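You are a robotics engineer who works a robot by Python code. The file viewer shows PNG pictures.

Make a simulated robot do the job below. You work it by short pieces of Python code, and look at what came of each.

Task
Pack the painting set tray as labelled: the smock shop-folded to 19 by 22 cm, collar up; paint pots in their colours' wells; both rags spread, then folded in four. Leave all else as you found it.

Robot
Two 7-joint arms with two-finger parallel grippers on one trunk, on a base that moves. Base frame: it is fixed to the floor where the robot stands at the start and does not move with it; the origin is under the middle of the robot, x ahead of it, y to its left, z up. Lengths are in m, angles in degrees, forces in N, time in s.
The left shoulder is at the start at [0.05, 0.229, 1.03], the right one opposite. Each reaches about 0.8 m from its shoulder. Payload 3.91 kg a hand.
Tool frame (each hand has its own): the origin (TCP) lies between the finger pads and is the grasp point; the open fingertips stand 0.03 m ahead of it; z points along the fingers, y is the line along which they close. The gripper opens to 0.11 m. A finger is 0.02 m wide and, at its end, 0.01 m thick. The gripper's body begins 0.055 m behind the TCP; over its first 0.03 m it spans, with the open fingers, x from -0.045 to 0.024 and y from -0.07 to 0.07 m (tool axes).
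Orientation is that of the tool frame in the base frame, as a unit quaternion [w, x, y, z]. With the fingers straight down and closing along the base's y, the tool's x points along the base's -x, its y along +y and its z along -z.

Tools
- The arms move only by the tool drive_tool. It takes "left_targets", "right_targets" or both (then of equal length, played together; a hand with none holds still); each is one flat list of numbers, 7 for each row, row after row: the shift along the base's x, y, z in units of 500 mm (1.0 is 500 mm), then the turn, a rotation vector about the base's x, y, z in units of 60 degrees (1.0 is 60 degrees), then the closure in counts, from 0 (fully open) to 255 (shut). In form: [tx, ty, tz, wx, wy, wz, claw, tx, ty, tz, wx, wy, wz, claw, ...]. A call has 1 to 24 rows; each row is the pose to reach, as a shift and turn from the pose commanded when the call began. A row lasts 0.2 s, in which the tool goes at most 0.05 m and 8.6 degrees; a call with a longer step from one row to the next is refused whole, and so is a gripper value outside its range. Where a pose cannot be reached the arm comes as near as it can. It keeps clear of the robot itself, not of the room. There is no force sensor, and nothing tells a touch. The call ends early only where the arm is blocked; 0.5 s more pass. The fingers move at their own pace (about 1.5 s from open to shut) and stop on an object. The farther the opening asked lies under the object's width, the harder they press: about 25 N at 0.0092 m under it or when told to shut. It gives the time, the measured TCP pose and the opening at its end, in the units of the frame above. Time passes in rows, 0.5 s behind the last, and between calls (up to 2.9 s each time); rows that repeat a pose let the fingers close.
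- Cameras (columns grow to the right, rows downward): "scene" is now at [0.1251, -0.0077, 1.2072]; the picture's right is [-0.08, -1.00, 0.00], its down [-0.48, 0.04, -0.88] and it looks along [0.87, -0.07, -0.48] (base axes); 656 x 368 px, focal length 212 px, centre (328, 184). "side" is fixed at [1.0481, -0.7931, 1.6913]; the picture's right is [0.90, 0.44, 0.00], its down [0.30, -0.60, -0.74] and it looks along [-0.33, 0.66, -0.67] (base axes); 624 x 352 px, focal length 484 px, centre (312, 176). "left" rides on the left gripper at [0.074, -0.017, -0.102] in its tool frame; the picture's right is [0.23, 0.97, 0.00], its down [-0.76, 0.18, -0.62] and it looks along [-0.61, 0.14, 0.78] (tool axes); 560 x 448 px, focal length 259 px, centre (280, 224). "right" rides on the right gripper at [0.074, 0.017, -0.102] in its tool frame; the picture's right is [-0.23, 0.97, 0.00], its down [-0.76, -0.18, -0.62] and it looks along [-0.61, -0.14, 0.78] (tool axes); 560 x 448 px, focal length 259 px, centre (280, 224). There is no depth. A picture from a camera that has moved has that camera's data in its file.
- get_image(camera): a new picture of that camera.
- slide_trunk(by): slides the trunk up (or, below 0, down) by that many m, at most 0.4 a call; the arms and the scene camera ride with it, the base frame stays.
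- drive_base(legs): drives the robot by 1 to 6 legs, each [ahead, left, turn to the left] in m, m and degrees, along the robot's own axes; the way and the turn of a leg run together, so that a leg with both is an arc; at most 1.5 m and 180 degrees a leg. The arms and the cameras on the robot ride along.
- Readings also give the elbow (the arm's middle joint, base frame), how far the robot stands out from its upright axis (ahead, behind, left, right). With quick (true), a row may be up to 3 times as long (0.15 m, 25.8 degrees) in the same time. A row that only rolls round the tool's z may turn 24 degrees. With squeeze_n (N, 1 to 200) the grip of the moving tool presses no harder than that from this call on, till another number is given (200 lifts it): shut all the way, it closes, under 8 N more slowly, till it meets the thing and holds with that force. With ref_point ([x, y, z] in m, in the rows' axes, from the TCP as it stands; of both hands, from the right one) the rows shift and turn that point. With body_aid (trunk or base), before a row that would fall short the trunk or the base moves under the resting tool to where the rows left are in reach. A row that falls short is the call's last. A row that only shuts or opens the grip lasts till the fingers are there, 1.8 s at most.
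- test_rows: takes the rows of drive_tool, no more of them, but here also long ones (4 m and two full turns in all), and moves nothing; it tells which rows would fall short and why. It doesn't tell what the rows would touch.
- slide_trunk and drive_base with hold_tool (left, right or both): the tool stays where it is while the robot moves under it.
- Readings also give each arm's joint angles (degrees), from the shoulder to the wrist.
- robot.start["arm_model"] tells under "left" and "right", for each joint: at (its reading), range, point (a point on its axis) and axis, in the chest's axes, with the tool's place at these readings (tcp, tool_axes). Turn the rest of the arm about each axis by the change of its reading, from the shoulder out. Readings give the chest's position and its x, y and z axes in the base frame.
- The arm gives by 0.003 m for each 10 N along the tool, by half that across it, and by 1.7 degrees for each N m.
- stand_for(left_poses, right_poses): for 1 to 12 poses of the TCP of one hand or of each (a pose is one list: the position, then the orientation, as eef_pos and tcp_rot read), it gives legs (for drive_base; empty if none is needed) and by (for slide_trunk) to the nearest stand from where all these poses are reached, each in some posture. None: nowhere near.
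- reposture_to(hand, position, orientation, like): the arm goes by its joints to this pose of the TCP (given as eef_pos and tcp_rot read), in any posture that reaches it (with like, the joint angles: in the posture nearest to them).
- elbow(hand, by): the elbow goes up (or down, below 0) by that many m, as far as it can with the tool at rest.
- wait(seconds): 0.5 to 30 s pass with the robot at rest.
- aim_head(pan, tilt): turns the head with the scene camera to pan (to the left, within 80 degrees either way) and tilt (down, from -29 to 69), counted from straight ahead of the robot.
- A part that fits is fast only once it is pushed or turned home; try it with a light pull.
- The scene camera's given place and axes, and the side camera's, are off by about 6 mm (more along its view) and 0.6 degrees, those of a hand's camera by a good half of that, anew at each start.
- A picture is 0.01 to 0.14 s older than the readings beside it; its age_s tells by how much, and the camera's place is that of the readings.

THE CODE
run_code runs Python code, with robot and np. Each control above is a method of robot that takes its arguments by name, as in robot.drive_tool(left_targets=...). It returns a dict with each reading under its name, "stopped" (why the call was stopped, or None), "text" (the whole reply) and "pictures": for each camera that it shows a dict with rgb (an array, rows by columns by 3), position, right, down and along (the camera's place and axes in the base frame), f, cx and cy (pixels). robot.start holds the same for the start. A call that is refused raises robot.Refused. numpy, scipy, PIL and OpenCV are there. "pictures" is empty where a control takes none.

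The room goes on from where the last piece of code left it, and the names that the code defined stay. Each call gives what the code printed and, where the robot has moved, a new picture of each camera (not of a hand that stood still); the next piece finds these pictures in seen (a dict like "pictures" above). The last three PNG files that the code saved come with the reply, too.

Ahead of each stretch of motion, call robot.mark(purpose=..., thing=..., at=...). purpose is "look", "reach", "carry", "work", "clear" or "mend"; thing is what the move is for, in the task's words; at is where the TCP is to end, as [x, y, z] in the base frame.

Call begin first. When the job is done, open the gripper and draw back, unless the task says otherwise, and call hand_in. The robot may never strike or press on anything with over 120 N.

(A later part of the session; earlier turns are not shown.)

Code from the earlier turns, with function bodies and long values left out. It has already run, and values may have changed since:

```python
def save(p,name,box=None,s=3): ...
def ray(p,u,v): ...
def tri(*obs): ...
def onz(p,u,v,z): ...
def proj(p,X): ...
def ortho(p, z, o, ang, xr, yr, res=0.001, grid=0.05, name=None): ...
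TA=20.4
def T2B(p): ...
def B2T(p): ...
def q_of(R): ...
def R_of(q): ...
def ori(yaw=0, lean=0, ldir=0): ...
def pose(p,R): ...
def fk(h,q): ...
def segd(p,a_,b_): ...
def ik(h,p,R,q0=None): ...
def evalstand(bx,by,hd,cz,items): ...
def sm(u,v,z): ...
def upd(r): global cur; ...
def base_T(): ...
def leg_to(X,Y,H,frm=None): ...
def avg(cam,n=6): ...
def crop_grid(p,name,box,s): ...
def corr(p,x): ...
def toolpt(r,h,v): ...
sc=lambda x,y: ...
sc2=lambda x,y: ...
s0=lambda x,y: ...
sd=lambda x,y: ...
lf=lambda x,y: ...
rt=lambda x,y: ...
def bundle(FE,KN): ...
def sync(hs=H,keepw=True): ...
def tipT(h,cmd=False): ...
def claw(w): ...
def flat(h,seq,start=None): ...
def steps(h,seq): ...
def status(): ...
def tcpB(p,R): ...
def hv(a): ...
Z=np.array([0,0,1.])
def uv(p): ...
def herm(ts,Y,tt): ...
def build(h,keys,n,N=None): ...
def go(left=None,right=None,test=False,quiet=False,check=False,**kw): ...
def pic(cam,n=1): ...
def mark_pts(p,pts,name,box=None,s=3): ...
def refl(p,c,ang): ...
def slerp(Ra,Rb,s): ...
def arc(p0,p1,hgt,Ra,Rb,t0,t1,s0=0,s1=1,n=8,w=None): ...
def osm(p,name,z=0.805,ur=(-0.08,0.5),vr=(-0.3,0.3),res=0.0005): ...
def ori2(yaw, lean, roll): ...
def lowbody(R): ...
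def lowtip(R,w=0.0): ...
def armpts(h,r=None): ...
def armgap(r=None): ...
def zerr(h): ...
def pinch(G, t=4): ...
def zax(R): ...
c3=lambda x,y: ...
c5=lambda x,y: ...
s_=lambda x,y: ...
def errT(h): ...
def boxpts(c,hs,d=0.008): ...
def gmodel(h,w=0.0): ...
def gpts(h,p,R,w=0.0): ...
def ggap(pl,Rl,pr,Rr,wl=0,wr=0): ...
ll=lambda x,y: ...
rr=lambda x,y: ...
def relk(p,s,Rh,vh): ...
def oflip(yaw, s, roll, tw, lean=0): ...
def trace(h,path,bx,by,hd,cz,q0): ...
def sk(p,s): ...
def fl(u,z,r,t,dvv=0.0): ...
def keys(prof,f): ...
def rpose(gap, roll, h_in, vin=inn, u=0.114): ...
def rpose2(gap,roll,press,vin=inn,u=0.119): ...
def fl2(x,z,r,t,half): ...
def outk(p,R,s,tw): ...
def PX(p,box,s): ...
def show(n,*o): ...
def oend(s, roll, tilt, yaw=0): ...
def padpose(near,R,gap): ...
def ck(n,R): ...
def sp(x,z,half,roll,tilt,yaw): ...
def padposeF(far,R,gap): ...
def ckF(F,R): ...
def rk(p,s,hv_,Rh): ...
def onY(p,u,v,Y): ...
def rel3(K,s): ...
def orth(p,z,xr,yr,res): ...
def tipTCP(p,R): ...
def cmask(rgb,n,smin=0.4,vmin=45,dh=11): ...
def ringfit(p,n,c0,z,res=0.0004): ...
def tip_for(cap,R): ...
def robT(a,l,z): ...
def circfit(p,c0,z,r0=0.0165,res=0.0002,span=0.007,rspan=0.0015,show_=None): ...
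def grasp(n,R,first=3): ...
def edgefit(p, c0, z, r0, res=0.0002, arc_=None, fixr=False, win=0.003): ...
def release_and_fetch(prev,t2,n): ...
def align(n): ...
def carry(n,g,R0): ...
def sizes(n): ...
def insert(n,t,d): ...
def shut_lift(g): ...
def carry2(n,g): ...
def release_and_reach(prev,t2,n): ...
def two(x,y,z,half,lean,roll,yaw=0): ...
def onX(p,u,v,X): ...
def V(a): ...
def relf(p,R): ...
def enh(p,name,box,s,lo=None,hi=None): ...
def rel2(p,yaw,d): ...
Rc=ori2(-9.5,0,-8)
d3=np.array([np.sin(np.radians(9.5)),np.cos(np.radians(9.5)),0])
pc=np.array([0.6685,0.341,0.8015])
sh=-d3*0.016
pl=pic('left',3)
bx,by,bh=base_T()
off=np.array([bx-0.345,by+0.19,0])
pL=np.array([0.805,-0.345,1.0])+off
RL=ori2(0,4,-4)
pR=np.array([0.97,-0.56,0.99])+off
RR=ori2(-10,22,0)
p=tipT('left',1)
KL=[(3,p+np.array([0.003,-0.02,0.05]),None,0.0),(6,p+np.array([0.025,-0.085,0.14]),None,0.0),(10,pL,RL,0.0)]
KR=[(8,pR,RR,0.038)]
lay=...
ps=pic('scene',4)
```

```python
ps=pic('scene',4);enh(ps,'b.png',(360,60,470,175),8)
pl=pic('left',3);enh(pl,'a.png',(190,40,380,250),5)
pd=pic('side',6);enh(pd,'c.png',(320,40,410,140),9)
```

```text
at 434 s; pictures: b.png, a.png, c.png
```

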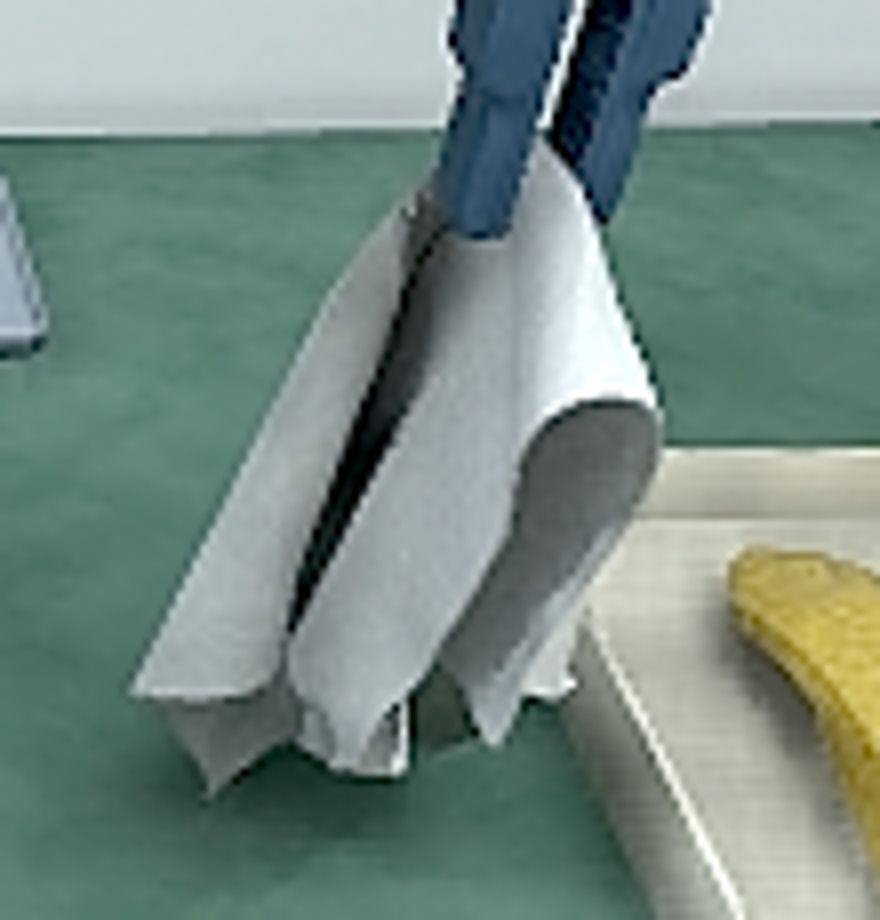

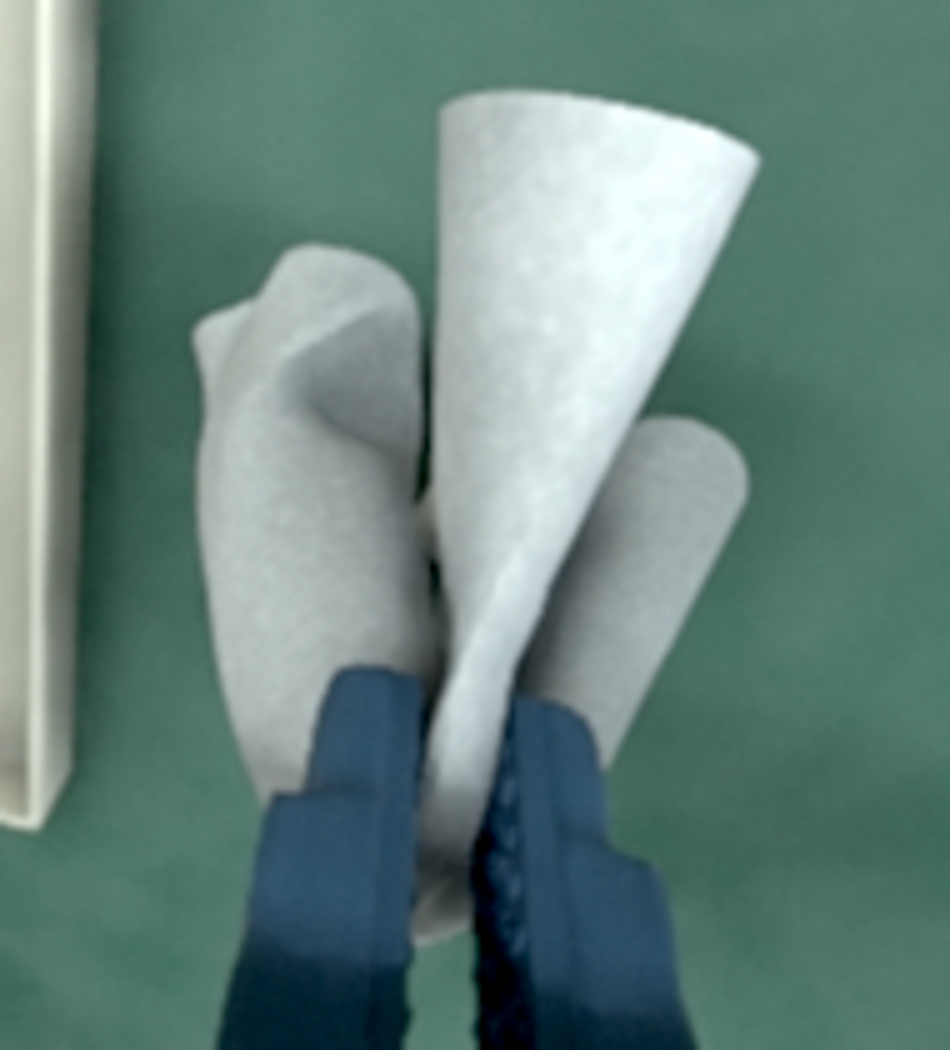

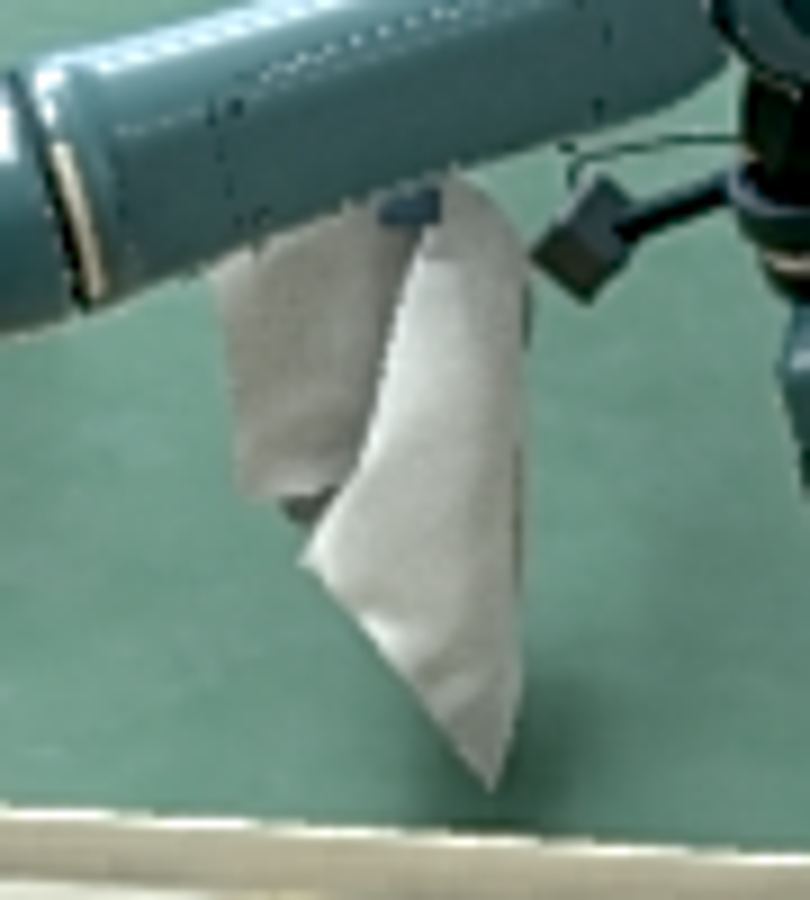

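```python
for sp in(0.09,0.10):
  for a,b in[(8,8),(12,12),(15,15),(18,18),(20,8),(8,20),(24,0),(0,24)]:
    print(sp,a,b,round(ggap(np.array([0.7,0.25+sp/2,0.81]),ori2(-90,a,0),np.array([0.7,0.25-sp/2,0.81]),ori2(-90,-b,0),0.04,0.04),4))
print([(j['range']) for j in robot.start['arm_model']['right']['joints']] if 'joints' in robot.start['arm_model']['right'] else robot.start['arm_model']['right'].keys())
```

```text
0.09 8 8 0.0014
0.09 12 12 0.0048
0.09 15 15 0.0176
0.09 18 18 0.0326
0.09 20 8 0.0103
0.09 8 20 0.0184
0.09 24 0 0.0039
0.09 0 24 0.0095
0.1 8 8 0.0014
0.1 12 12 0.0121
0.1 15 15 0.027
0.1 18 18 0.0422
0.1 20 8 0.0189
0.1 8 20 0.0266
0.1 24 0 0.0056
0.1 0 24 0.0184
dict_keys(['at', 'range', 'point', 'axis', 'slides', 'tcp', 'tool_axes'])
at 434 s; pictures: none, as the robot has not moved
```

```python
print(robot.start['arm_model']['right']['range'])
def duo(x,y,z,half=0.05,lean=13,roll=0,yaw=-90):
    a=np.radians(yaw+90);v=np.array([-np.sin(a),np.cos(a),0]);c=np.array([x,y,z])
    return (c+v*half,ori2(yaw,lean,roll)),(c-v*half+Z*0.004,ori2(yaw,-lean,roll))
for (x,z,rl) in[(0.93,0.99,0),(0.88,0.90,8),(0.76,0.815,15)]:
    l,r=duo(x,-0.335,z,roll=rl)
    evalstand(0.345,-0.19,0,1.03,[('left',)+l,('right',)+r])
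for y in (0.29,0.2,0.145):
    l,r=duo(0.72,y,0.80,roll=8)
    evalstand(bx,by,0,1.03,[('left',)+l,('right',)+r])
```

```text
[[-66.0, 170.0], [-23.0, 147.0], [-147.0, 147.0], [2.0, 144.0], [-164.0, 164.0], [-115.0, 115.0], [-172.0, 172.0]]
   left [ 0.93  -0.285  0.99 ] err 0.006 1.5 [105 -21 -90  12 109 -94 -54] elbow [0.32 0.1  0.07] clear 0.33
   right [ 0.93  -0.385  0.994] err 0.000 0.0 [ 111   28 -101   57  -63   93  -61] elbow [ 0.32 -0.36  0.1 ] clear 0.47
   left [ 0.88  -0.285  0.9  ] err 0.000 0.0 [ 95   0 -88  63  93 -79 -27] elbow [0.36 0.21 0.03] clear 0.40
   right [ 0.88  -0.385  0.904] err 0.000 0.0 [ 99  45 -93  89 -80  79 -47] elbow [ 0.28 -0.43  0.04] clear 0.50
   left [ 0.76  -0.285  0.815] err 0.000 0.0 [ 88   7 -94  99  71 -74   4] elbow [ 0.36  0.25 -0.01] clear 0.35
   right [ 0.76  -0.385  0.819] err 0.000 0.0 [  79   62  -85  125 -103   71  -28] elbow [ 0.21 -0.49 -0.03] clear 0.42
   left [0.72 0.34 0.8 ] err 0.000 0.0 [ 83  32 -90 107  79 -73 -15] elbow [ 0.32  0.38 -0.03] clear 0.41
   right [0.72  0.24  0.804] err 0.000 0.0 [ 87  32 -95 107 -99  70 -14] elbow [ 0.32 -0.38 -0.01] clear 0.41
   left [0.72 0.25 0.8 ] err 0.000 0.0 [ 84  16 -92  97  78 -73  -9] elbow [ 0.35  0.3  -0.03] clear 0.39
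   right [0.72  0.15  0.804] err 0.000 0.0 [ 84  48 -91 113 -97  72 -26] elbow [ 0.27 -0.45 -0.02] clear 0.44
   left [0.72  0.195 0.8  ] err 0.000 0.0 [ 84   6 -92  88  78 -74  -7] elbow [ 0.36  0.24 -0.03] clear 0.38
   right [0.72  0.095 0.804] err 0.000 0.0 [ 81  57 -88 113 -96  72 -35] elbow [ 0.23 -0.48 -0.03] clear 0.46
at 434 s; pictures: none, as the robot has not moved
```

```python
pe=np.array([0.675,0.22,0.813]);Re=ori2(-90,0,20)
KL=[(11,np.array([0.845,0.22,0.965]),ori2(-90,0,2),0.0),(14,np.array([0.815,0.22,0.905]),ori2(-90,0,12),0.0),(17,np.array([0.765,0.22,0.855]),ori2(-90,0,22),0.0),(20,np.array([0.715,0.22,0.828]),ori2(-90,0,25),0.0),(23,pe,Re,0.0)]
KR=[(4,np.array([0.89,-0.085,0.99]),None,0.038),(23,np.array([0.69,0.02,0.93]),ori2(-90,-13,8),0.042)]
robot.mark(purpose='mend',thing='white rag',at=tcpB(pe,Re))
n=23;SL=build('left',KL,n);SR=build('right',KR,n)
print([round(ggap(B2T(a[0]+a[1].apply([0,0,.03])),a[1],B2T(b[0]+b[1].apply([0,0,.03])),b[1],0,0.04),3) for a,b in zip(SL,SR)])
go(KL,KR,check=True)
pl=pic('left',3);ps=pic('scene',4)
enh(ps,'b.png',(280,90,440,220),6);save(pl,'a.png',None,2)
```

```text
[np.float64(0.098), np.float64(0.105), np.float64(0.111), np.float64(0.118), np.float64(0.127), np.float64(0.137), np.float64(0.147), np.float64(0.155), np.float64(0.16), np.float64(0.158), np.float64(0.149), np.float64(0.136), np.float64(0.126), np.float64(0.125), np.float64(0.11), np.float64(0.102), np.float64(0.102), np.float64(0.106), np.float64(0.108), np.float64(0.111), np.float64(0.114), np.float64(0.115), np.float64(0.114)]
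rows 31 left hand would fall short: row 10, 11 (row 10: joint 2 at its end (1 is at the shoulder); short by 0.004 m and 2.0 degrees; another posture of the arm reaches the last pose; with body_aid the robot looks for a place from which the rows are in reach)
Traceback (most recent call last):
  File "code171", line 7, in <module>
    go(KL,KR,check=True)
    ~~^^^^^^^^^^^^^^^^^^
  File "code12", line 33, in go
    if bad: raise ValueError('out of reach; nothing moved')
            ^^^^^^^^^^^^^^^^^^^^^^^^^^^^^^^^^^^^^^^^^^^^^^^
ValueError: out of reach; nothing moved
at 434 s; pictures: scene, side
```

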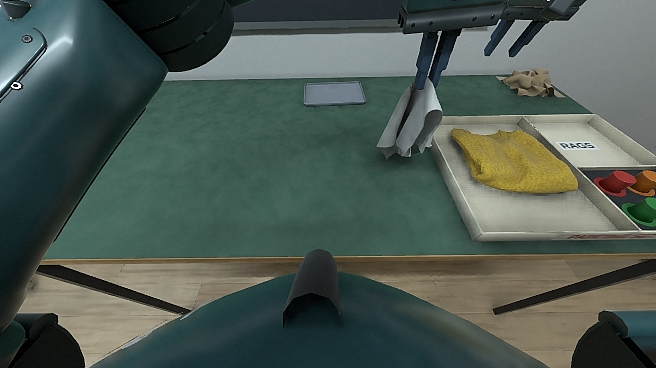

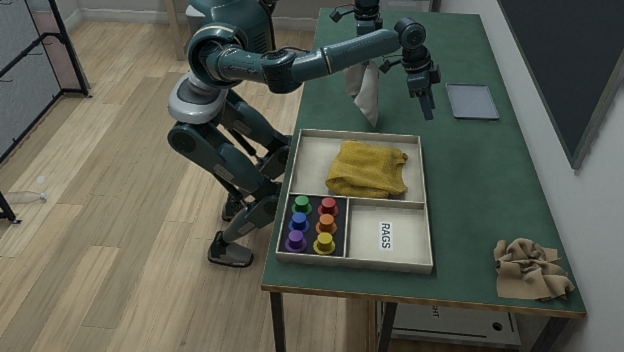

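```python
pe=np.array([0.675,0.23,0.813])
KL=[(11,np.array([0.835,0.23,0.96]),ori2(-90,5,10),0.0),(14,np.array([0.81,0.23,0.905]),ori2(-90,3,16),0.0),(17,np.array([0.765,0.23,0.855]),ori2(-90,0,22),0.0),(20,np.array([0.715,0.23,0.828]),ori2(-90,0,25),0.0),(23,pe,Re,0.0)]
KR=[(4,np.array([0.89,-0.085,0.99]),None,0.038),(23,np.array([0.69,0.03,0.93]),ori2(-90,-13,8),0.042)]
robot.mark(purpose='mend',thing='white rag',at=tcpB(pe,Re))
go(KL,KR,check=True)
pl=pic('left',3);ps=pic('scene',4)
enh(ps,'b.png',(280,90,440,220),6);save(pl,'a.png',None,2)
```

```text
rows 31
left tip [0.6741 0.2298 0.8129] err [-0.0009 -0.0002 -0.0001] 0.1 w 0.008 [99.8, 3.8, -99.5, 105.9, 77.3, -83.2, 13.9] elb z 1.075
right tip [0.6897 0.0304 0.9299] err [-0.0004  0.0005 -0.0001] 0.2 w 0.041 [119.3, 69.0, -101.7, 114.9, -70.8, 84.9, -44.6] elb z 1.0849
at 442 s; pictures: scene, right, left, side, b.png, a.png
```

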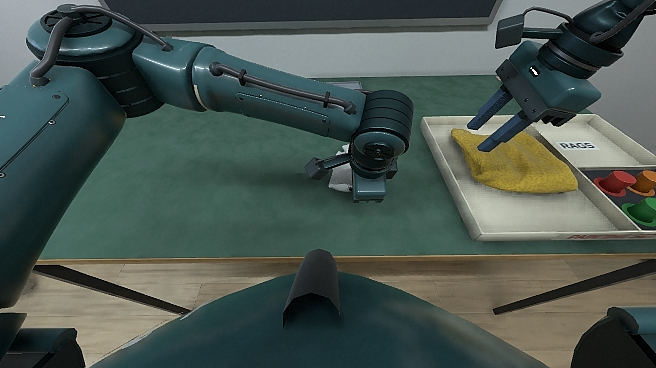

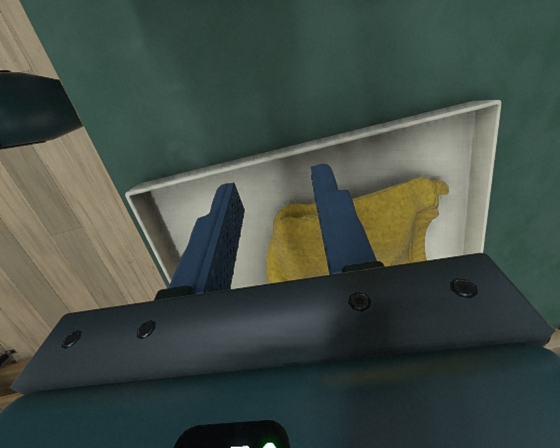

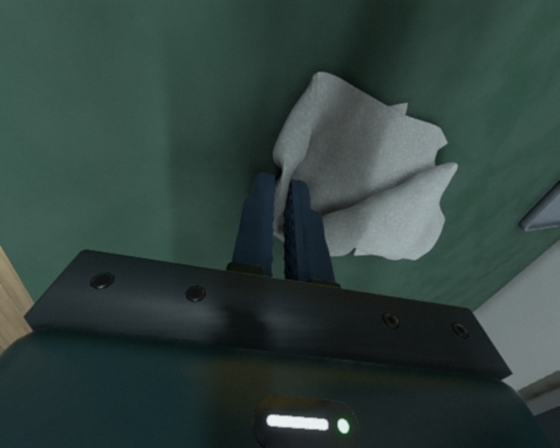

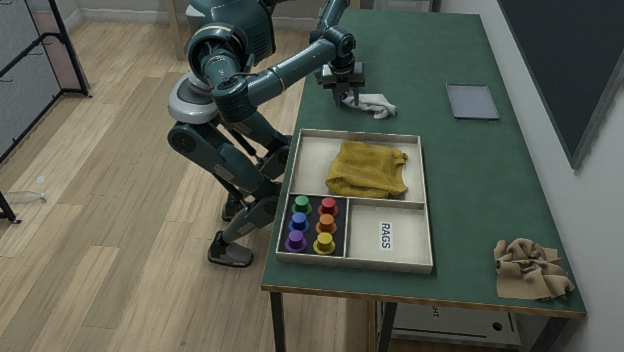

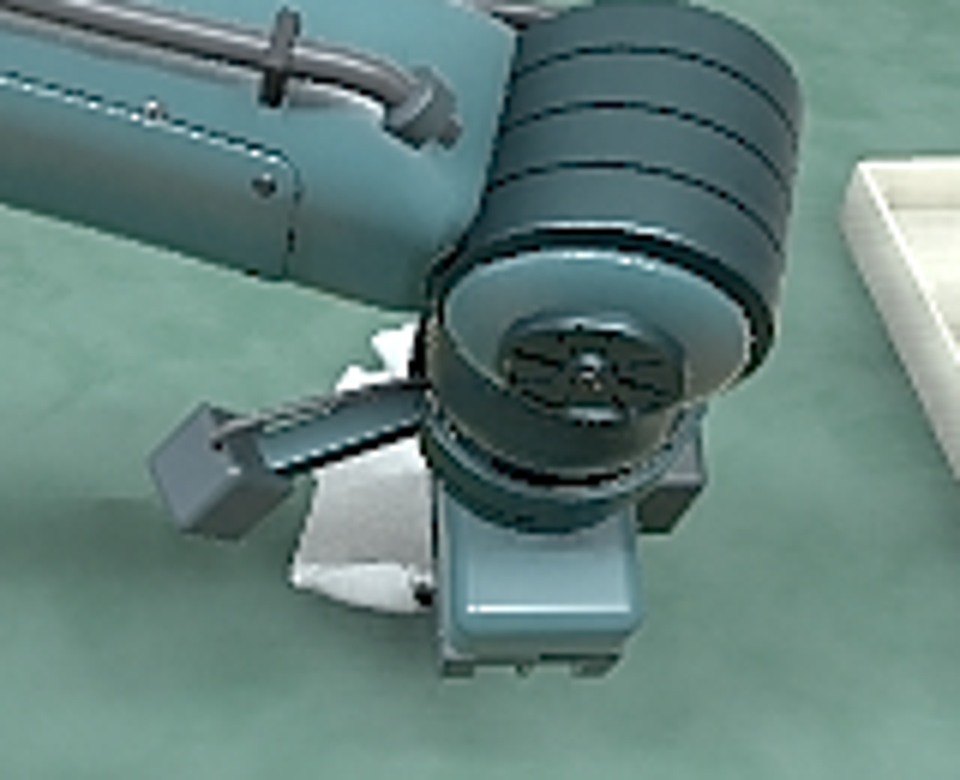

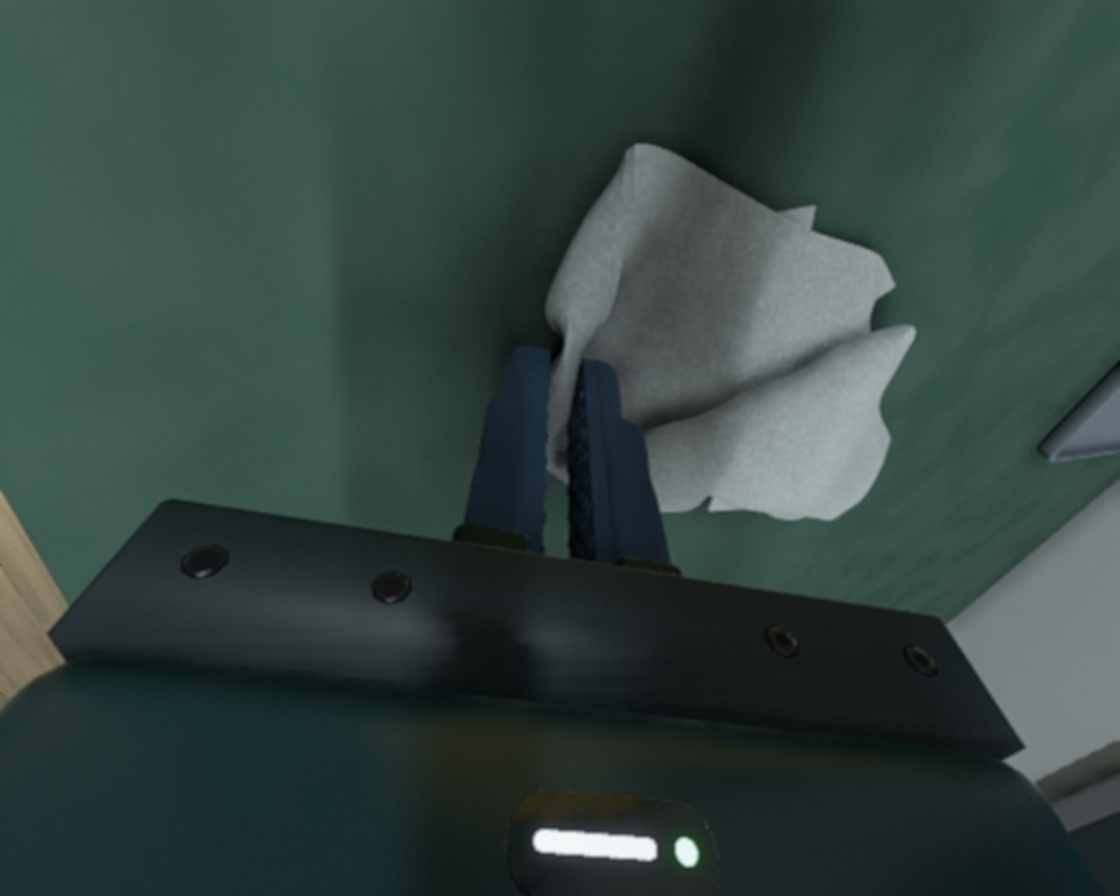

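```python
ph=np.array([0.685,0.275,0.885])
robot.mark(purpose='mend',thing='white rag',at=tcpB(ph,ori2(-90,13,8)))
ex=np.array([1.,0,0]);ey=np.array([0,1.,0])
go([(1,pe-ex*0.001,ori2(-90,0,18),0.008),(3,pe-ex*0.012+Z*0.002,ori2(-90,0,12),0.026),(5,pe-ex*0.018+Z*0.025,ori2(-90,2,8),0.034),(9,ph,ori2(-90,13,8),0.042)],check=True)
pl=pic('left',3);ps=pic('scene',4);pd=pic('side',6)
enh(pd,'b.png',(320,70,420,135),10);enh(pl,'a.png',(180,60,480,290),4)
ortho(pl,0.806,(0,0),TA,(0.63,0.85),(0.12,0.34),0.00025,0.02,'c.png');
```

```text
rows 9
left tip [0.6848 0.2757 0.8856] err [-0.0003  0.0007  0.0006] 0.2 w 0.0423 [98.9, 22.5, -86.3, 108.5, 92.8, -80.7, -3.9] elb z 1.0731
right tip [0.6898 0.0301 0.9298] err [-0.0003  0.0001 -0.0002] 0.2 w 0.041 [119.2, 69.1, -101.7, 114.9, -70.8, 84.9, -44.7] elb z 1.0849
at 444 s; pictures: scene, left, side, b.png, a.png, c.png
```

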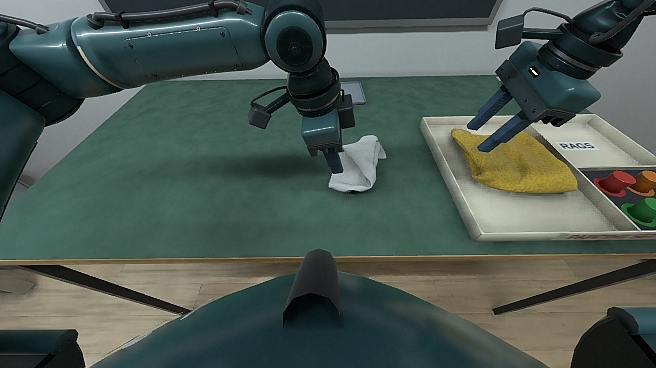

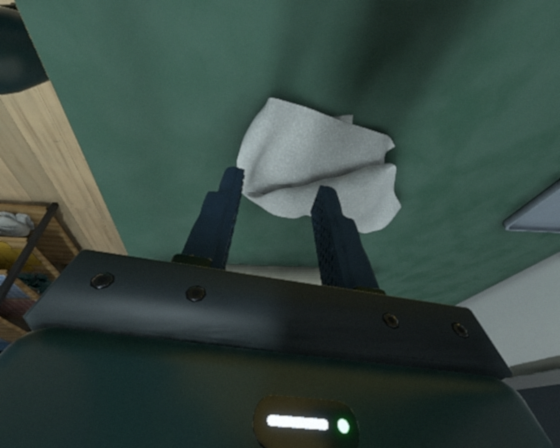

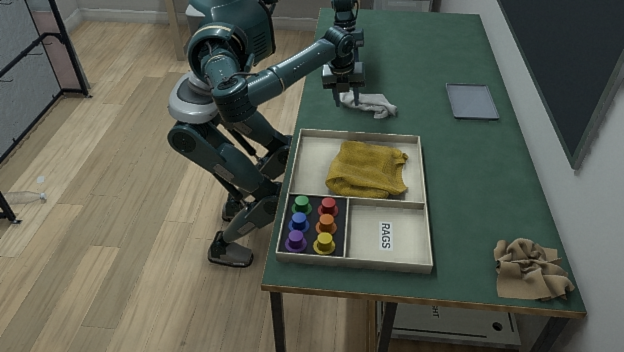

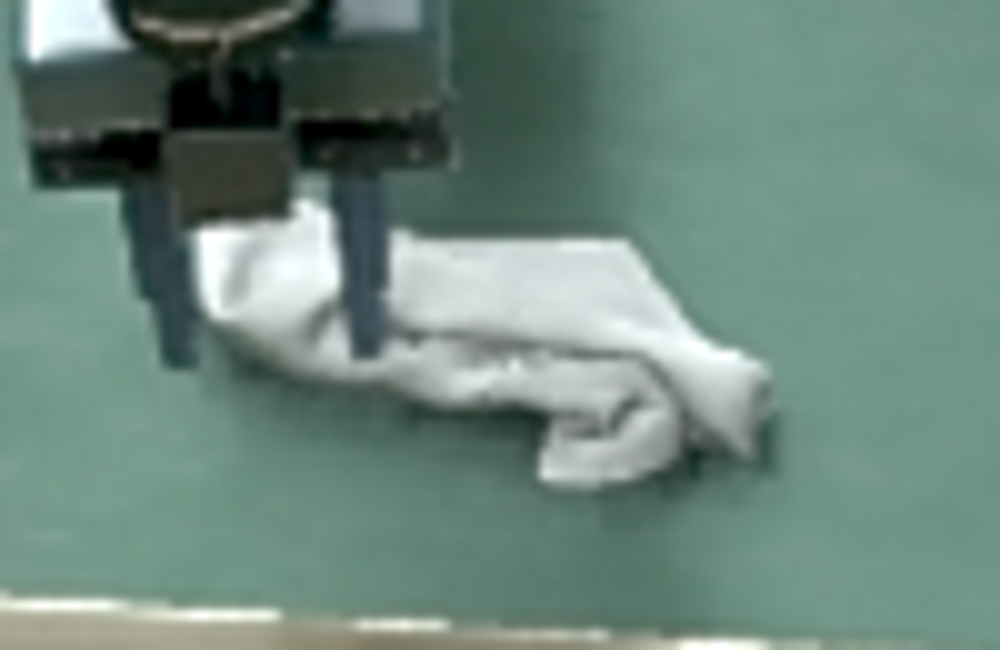

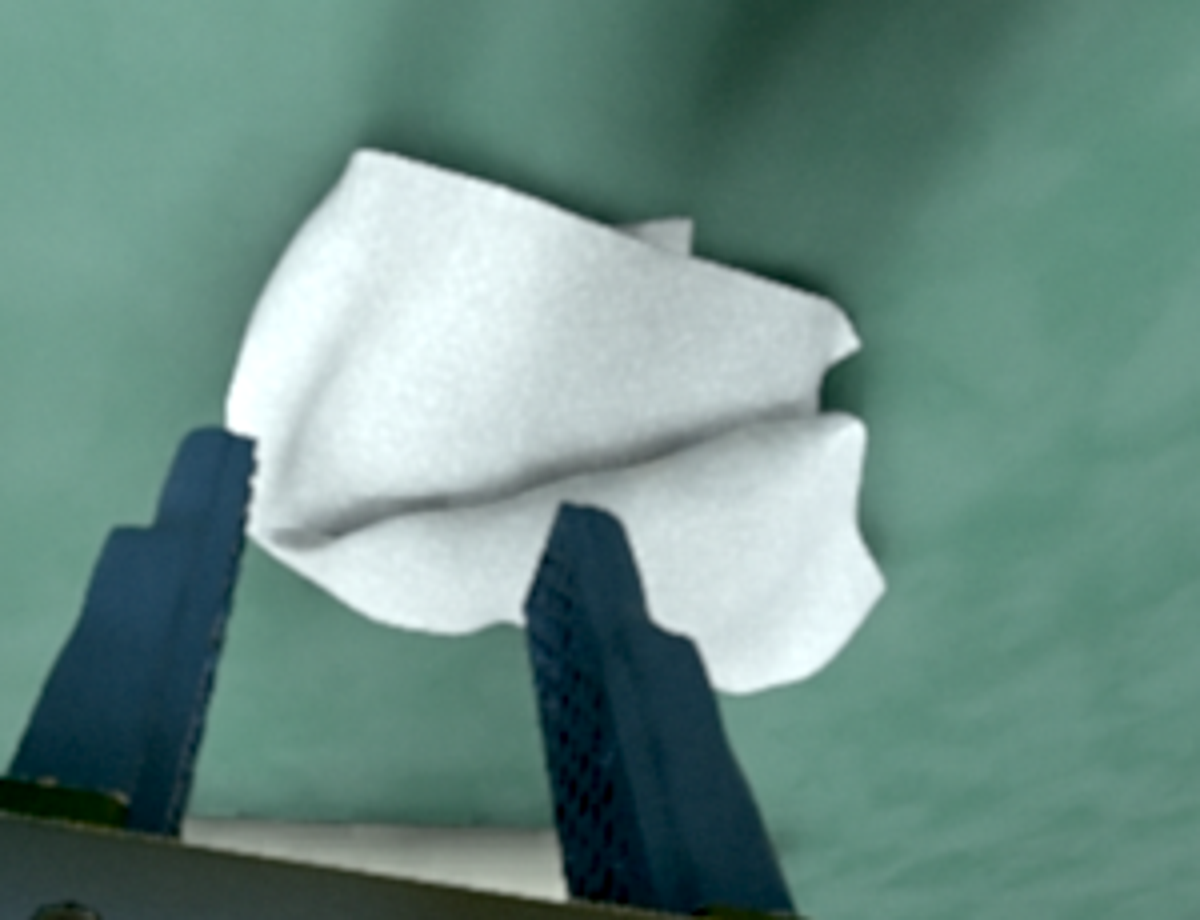

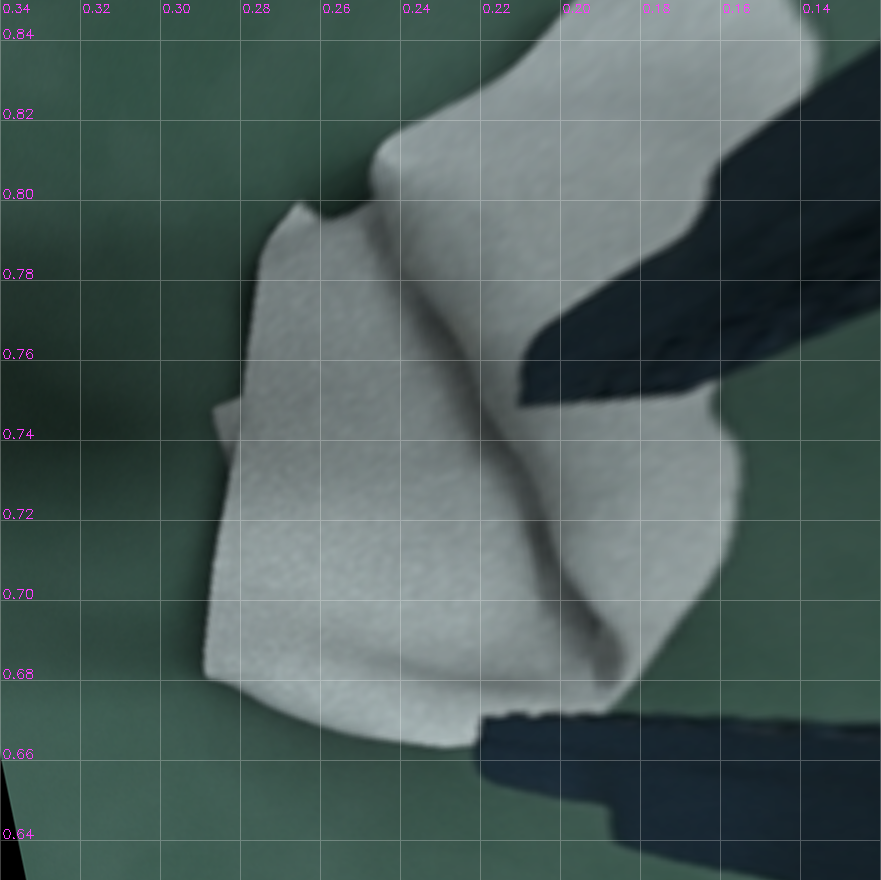

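```python
ps=pic('scene',10)
bs=(315,125,400,205);enh(ps,'b.png',bs,12)
bl=(220,85,420,245);enh(pl,'a.png',bl,6,60,200)
bd=(330,80,410,130);enh(pic('side',12),'c.png',bd,13)
```

```text
at 444 s; pictures: b.png, a.png, c.png
```

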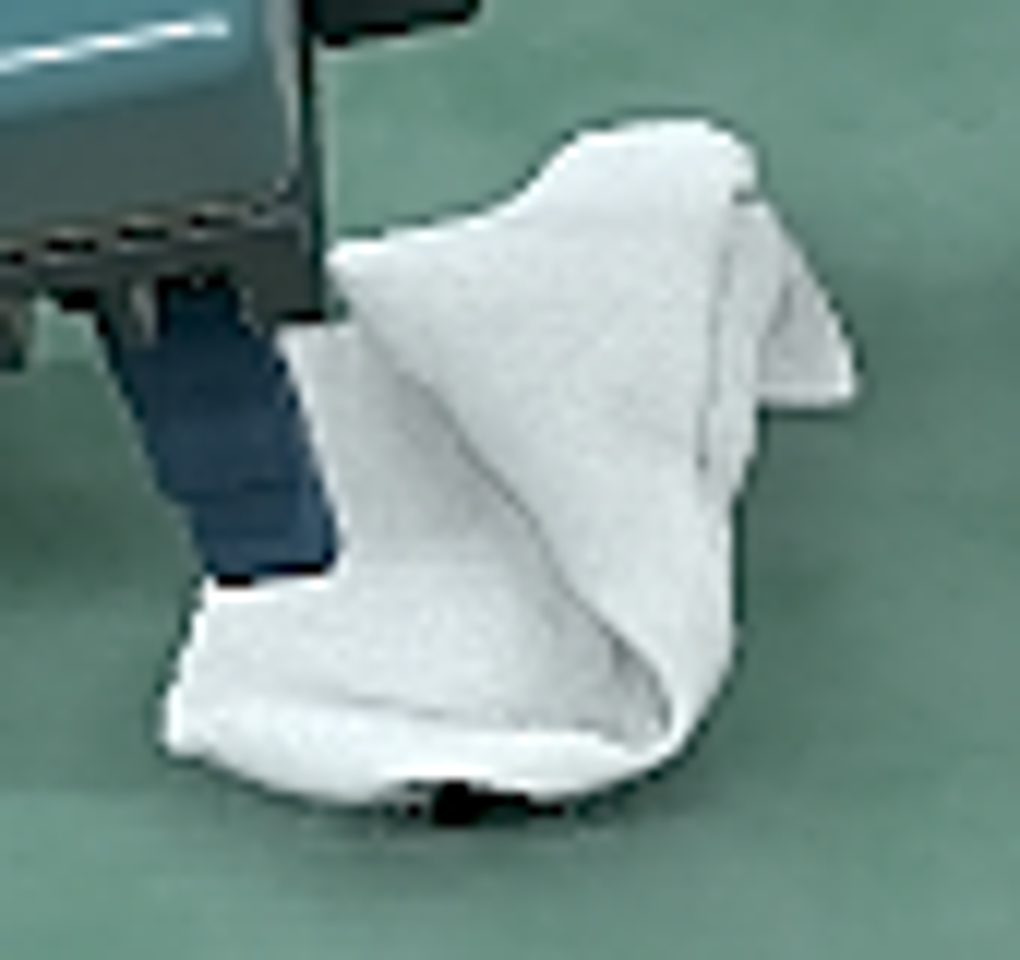

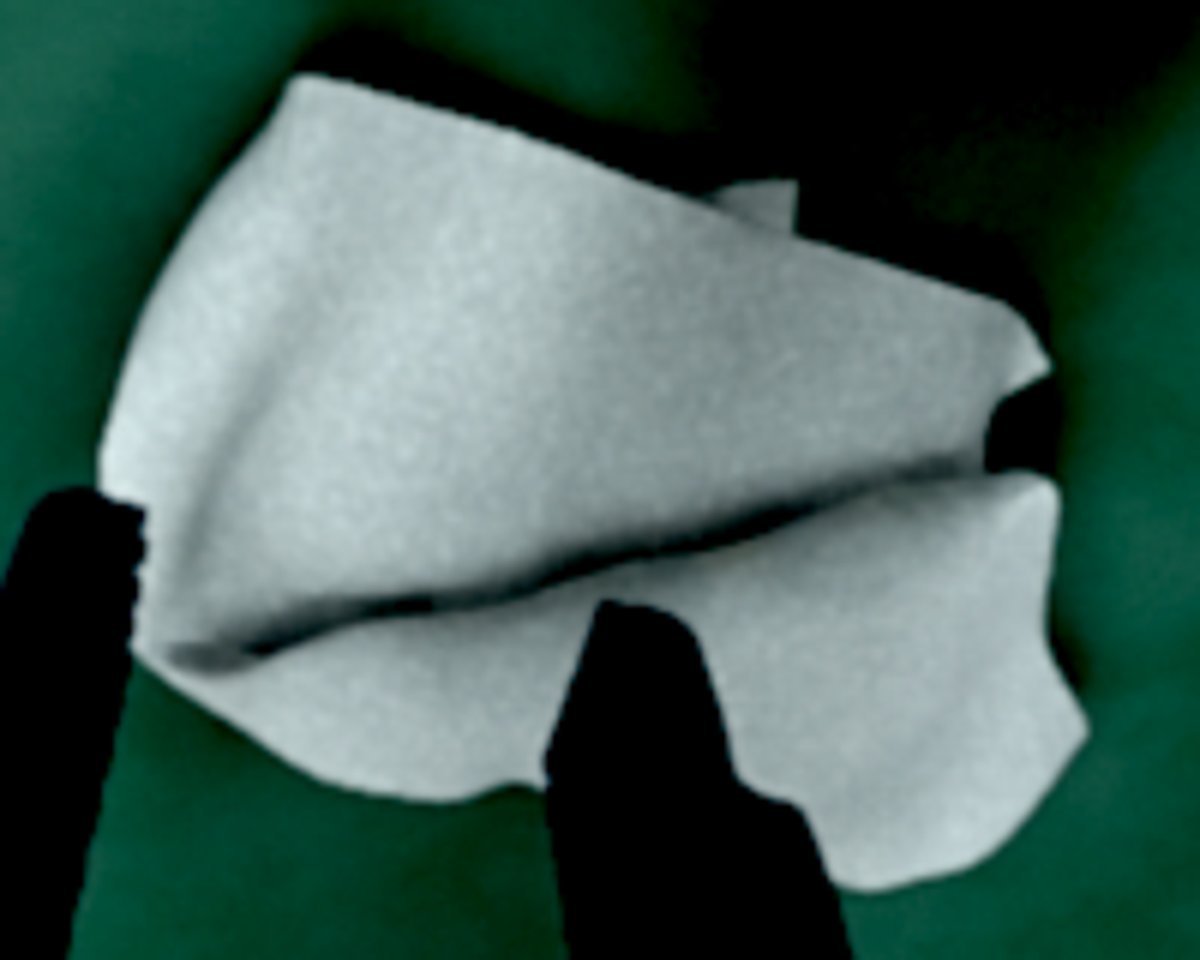

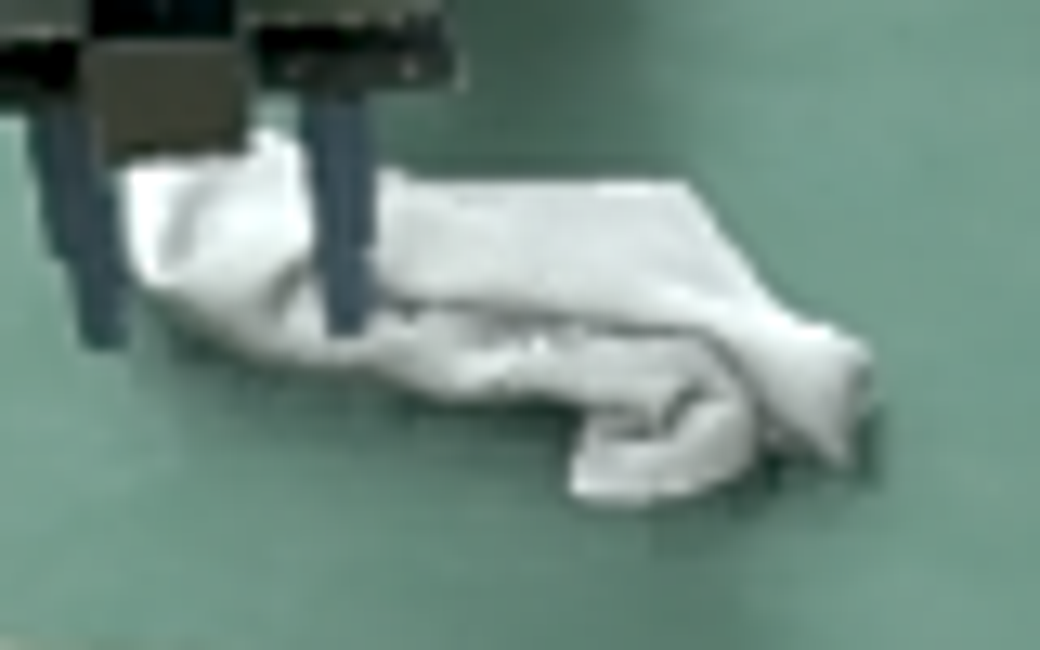

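```python
pd=pic('side',8)
S=PX(ps,bs,12);L=PX(pl,bl,6);D=PX(pd,bd,13)
show('left end',S(170,735),L(305,78))
show('bend',S(665,750),L(145,655))
show('bend3',S(665,750),L(145,655),D(150,280))
show('pleat tip',S(332,262),L(1050,485),D(680,185))
show('far corner',S(855,390),D(575,490))
for z in(0.80,0.81,0.82,0.83):
    print(z,[np.round(B2T(onz(*o,z)),3)[:2] for o in (S(730,660),S(735,560),S(712,480),L(320,778),L(450,800),L(520,783),D(320,355),D(375,305))])
ortho(ps,0.815,(0,0),TA,(0.63,0.87),(0.12,0.34),0.00025,0.02,'c.png');
```

```text
left end [0.6794 0.2942 0.8153] [0.0011, 0.0011]
bend [0.6703 0.2081 0.8229] [0.0022, 0.0022]
bend3 [0.6689 0.2072 0.8219] [0.002, 0.0034, 0.0033]
pleat tip [0.7963 0.2599 0.8234] [0.0016, 0.0015, 0.0007]
far corner [0.7745 0.154  0.8036] [0.0018, 0.0018]
0.8 [array([0.708, 0.189]), array([0.733, 0.185]), array([0.755, 0.186]), array([0.712, 0.153]), array([0.739, 0.149]), array([0.751, 0.156]), array([0.709, 0.209]), array([0.722, 0.232])]
0.81 [array([0.699, 0.192]), array([0.724, 0.187]), array([0.745, 0.189]), array([0.708, 0.165]), array([0.734, 0.161]), array([0.746, 0.168]), array([0.709, 0.194]), array([0.722, 0.217])]
0.82 [array([0.691, 0.195]), array([0.715, 0.19 ]), array([0.736, 0.192]), array([0.705, 0.176]), array([0.73 , 0.173]), array([0.741, 0.179]), array([0.709, 0.179]), array([0.722, 0.202])]
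0.83 [array([0.682, 0.197]), array([0.706, 0.193]), array([0.726, 0.195]), array([0.702, 0.188]), array([0.725, 0.185]), array([0.736, 0.191]), array([0.709, 0.164]), array([0.722, 0.187])]
at 444 s; pictures: c.png
```

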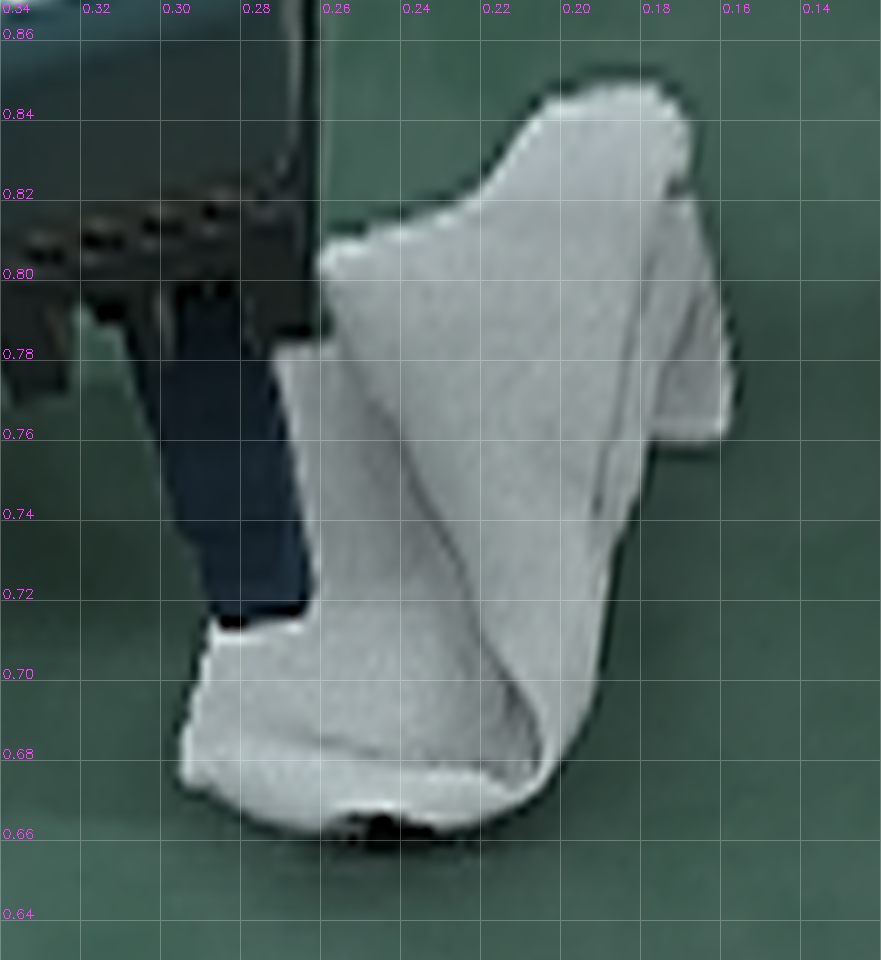

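```python
show('far tip',D(845,462),L(1088,730))
show('far top',D(865,350),L(880,888),S(690,125))
show('far top2',D(865,350),S(690,125))
for z in(0.80,0.81,0.82): print(z,'A',np.round(B2T(onz(*L(1050,368),z)),3),'A0',np.round(B2T(onz(*L(1005,303),z)),3),'C',np.round(B2T(onz(*L(797,183),z)),3),'B',np.round(B2T(onz(*L(1088,730),z)),3),np.round(B2T(onz(*D(845,462),z)),3))
```

```text
far tip [0.8479 0.1875 0.7996] [0.0101, 0.0101]
far top [0.8288 0.1761 0.8304] [0.0118, 0.0161, 0.009]
far top2 [0.8397 0.1839 0.8253] [0.0024, 0.0024]
0.8 A [0.803 0.262 0.8  ] A0 [0.79  0.272 0.8  ] C [0.751 0.284 0.8  ] B [0.861 0.185 0.8  ] [0.839 0.176 0.8  ]
0.81 A [0.795 0.268 0.81 ] A0 [0.783 0.277 0.81 ] C [0.745 0.289 0.81 ] B [0.85  0.195 0.81 ] [0.838 0.161 0.81 ]
0.82 A [0.788 0.274 0.82 ] A0 [0.775 0.283 0.82 ] C [0.74  0.294 0.82 ] B [0.839 0.206 0.82 ] [0.836 0.147 0.82 ]
at 444 s; pictures: none, as the robot has not moved
```

```python
hl=np.array([0.785,0.272,0.875]);Rl=ori2(-90,14,4)
hr=np.array([0.835,0.15,0.885]);Rr=ori2(-90,-12,4)
print(ggap(hl,Rl,hr,Rr,0.04,0.04))
robot.mark(purpose='mend',thing='white rag',at=tcpB(hl,Rl))
go([(7,hl,Rl,0.042)],[(7,hr,Rr,0.042)],check=True)
pl=pic('left',4);pr=pic('right',4);ps=pic('scene',6)
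save(pl,'a.png',(120,40,440,290),3.5);save(pr,'b.png',(120,20,440,290),3.5)
```

```text
0.03949329894802623
rows 7
left tip [0.7843 0.2725 0.8751] err [-0.0007  0.0005  0.0001] 0.1 w 0.0423 [95.4, 16.1, -86.3, 81.5, 96.5, -81.6, -24.8] elb z 1.0561
right tip [0.8353 0.1507 0.8853] err [0.0002 0.0006 0.0002] 0.4 w 0.041 [106.3, 32.8, -102.7, 77.7, -69.6, 78.1, -48.1] elb z 1.098
at 446 s; pictures: scene, right, left, side, a.png, b.png
```

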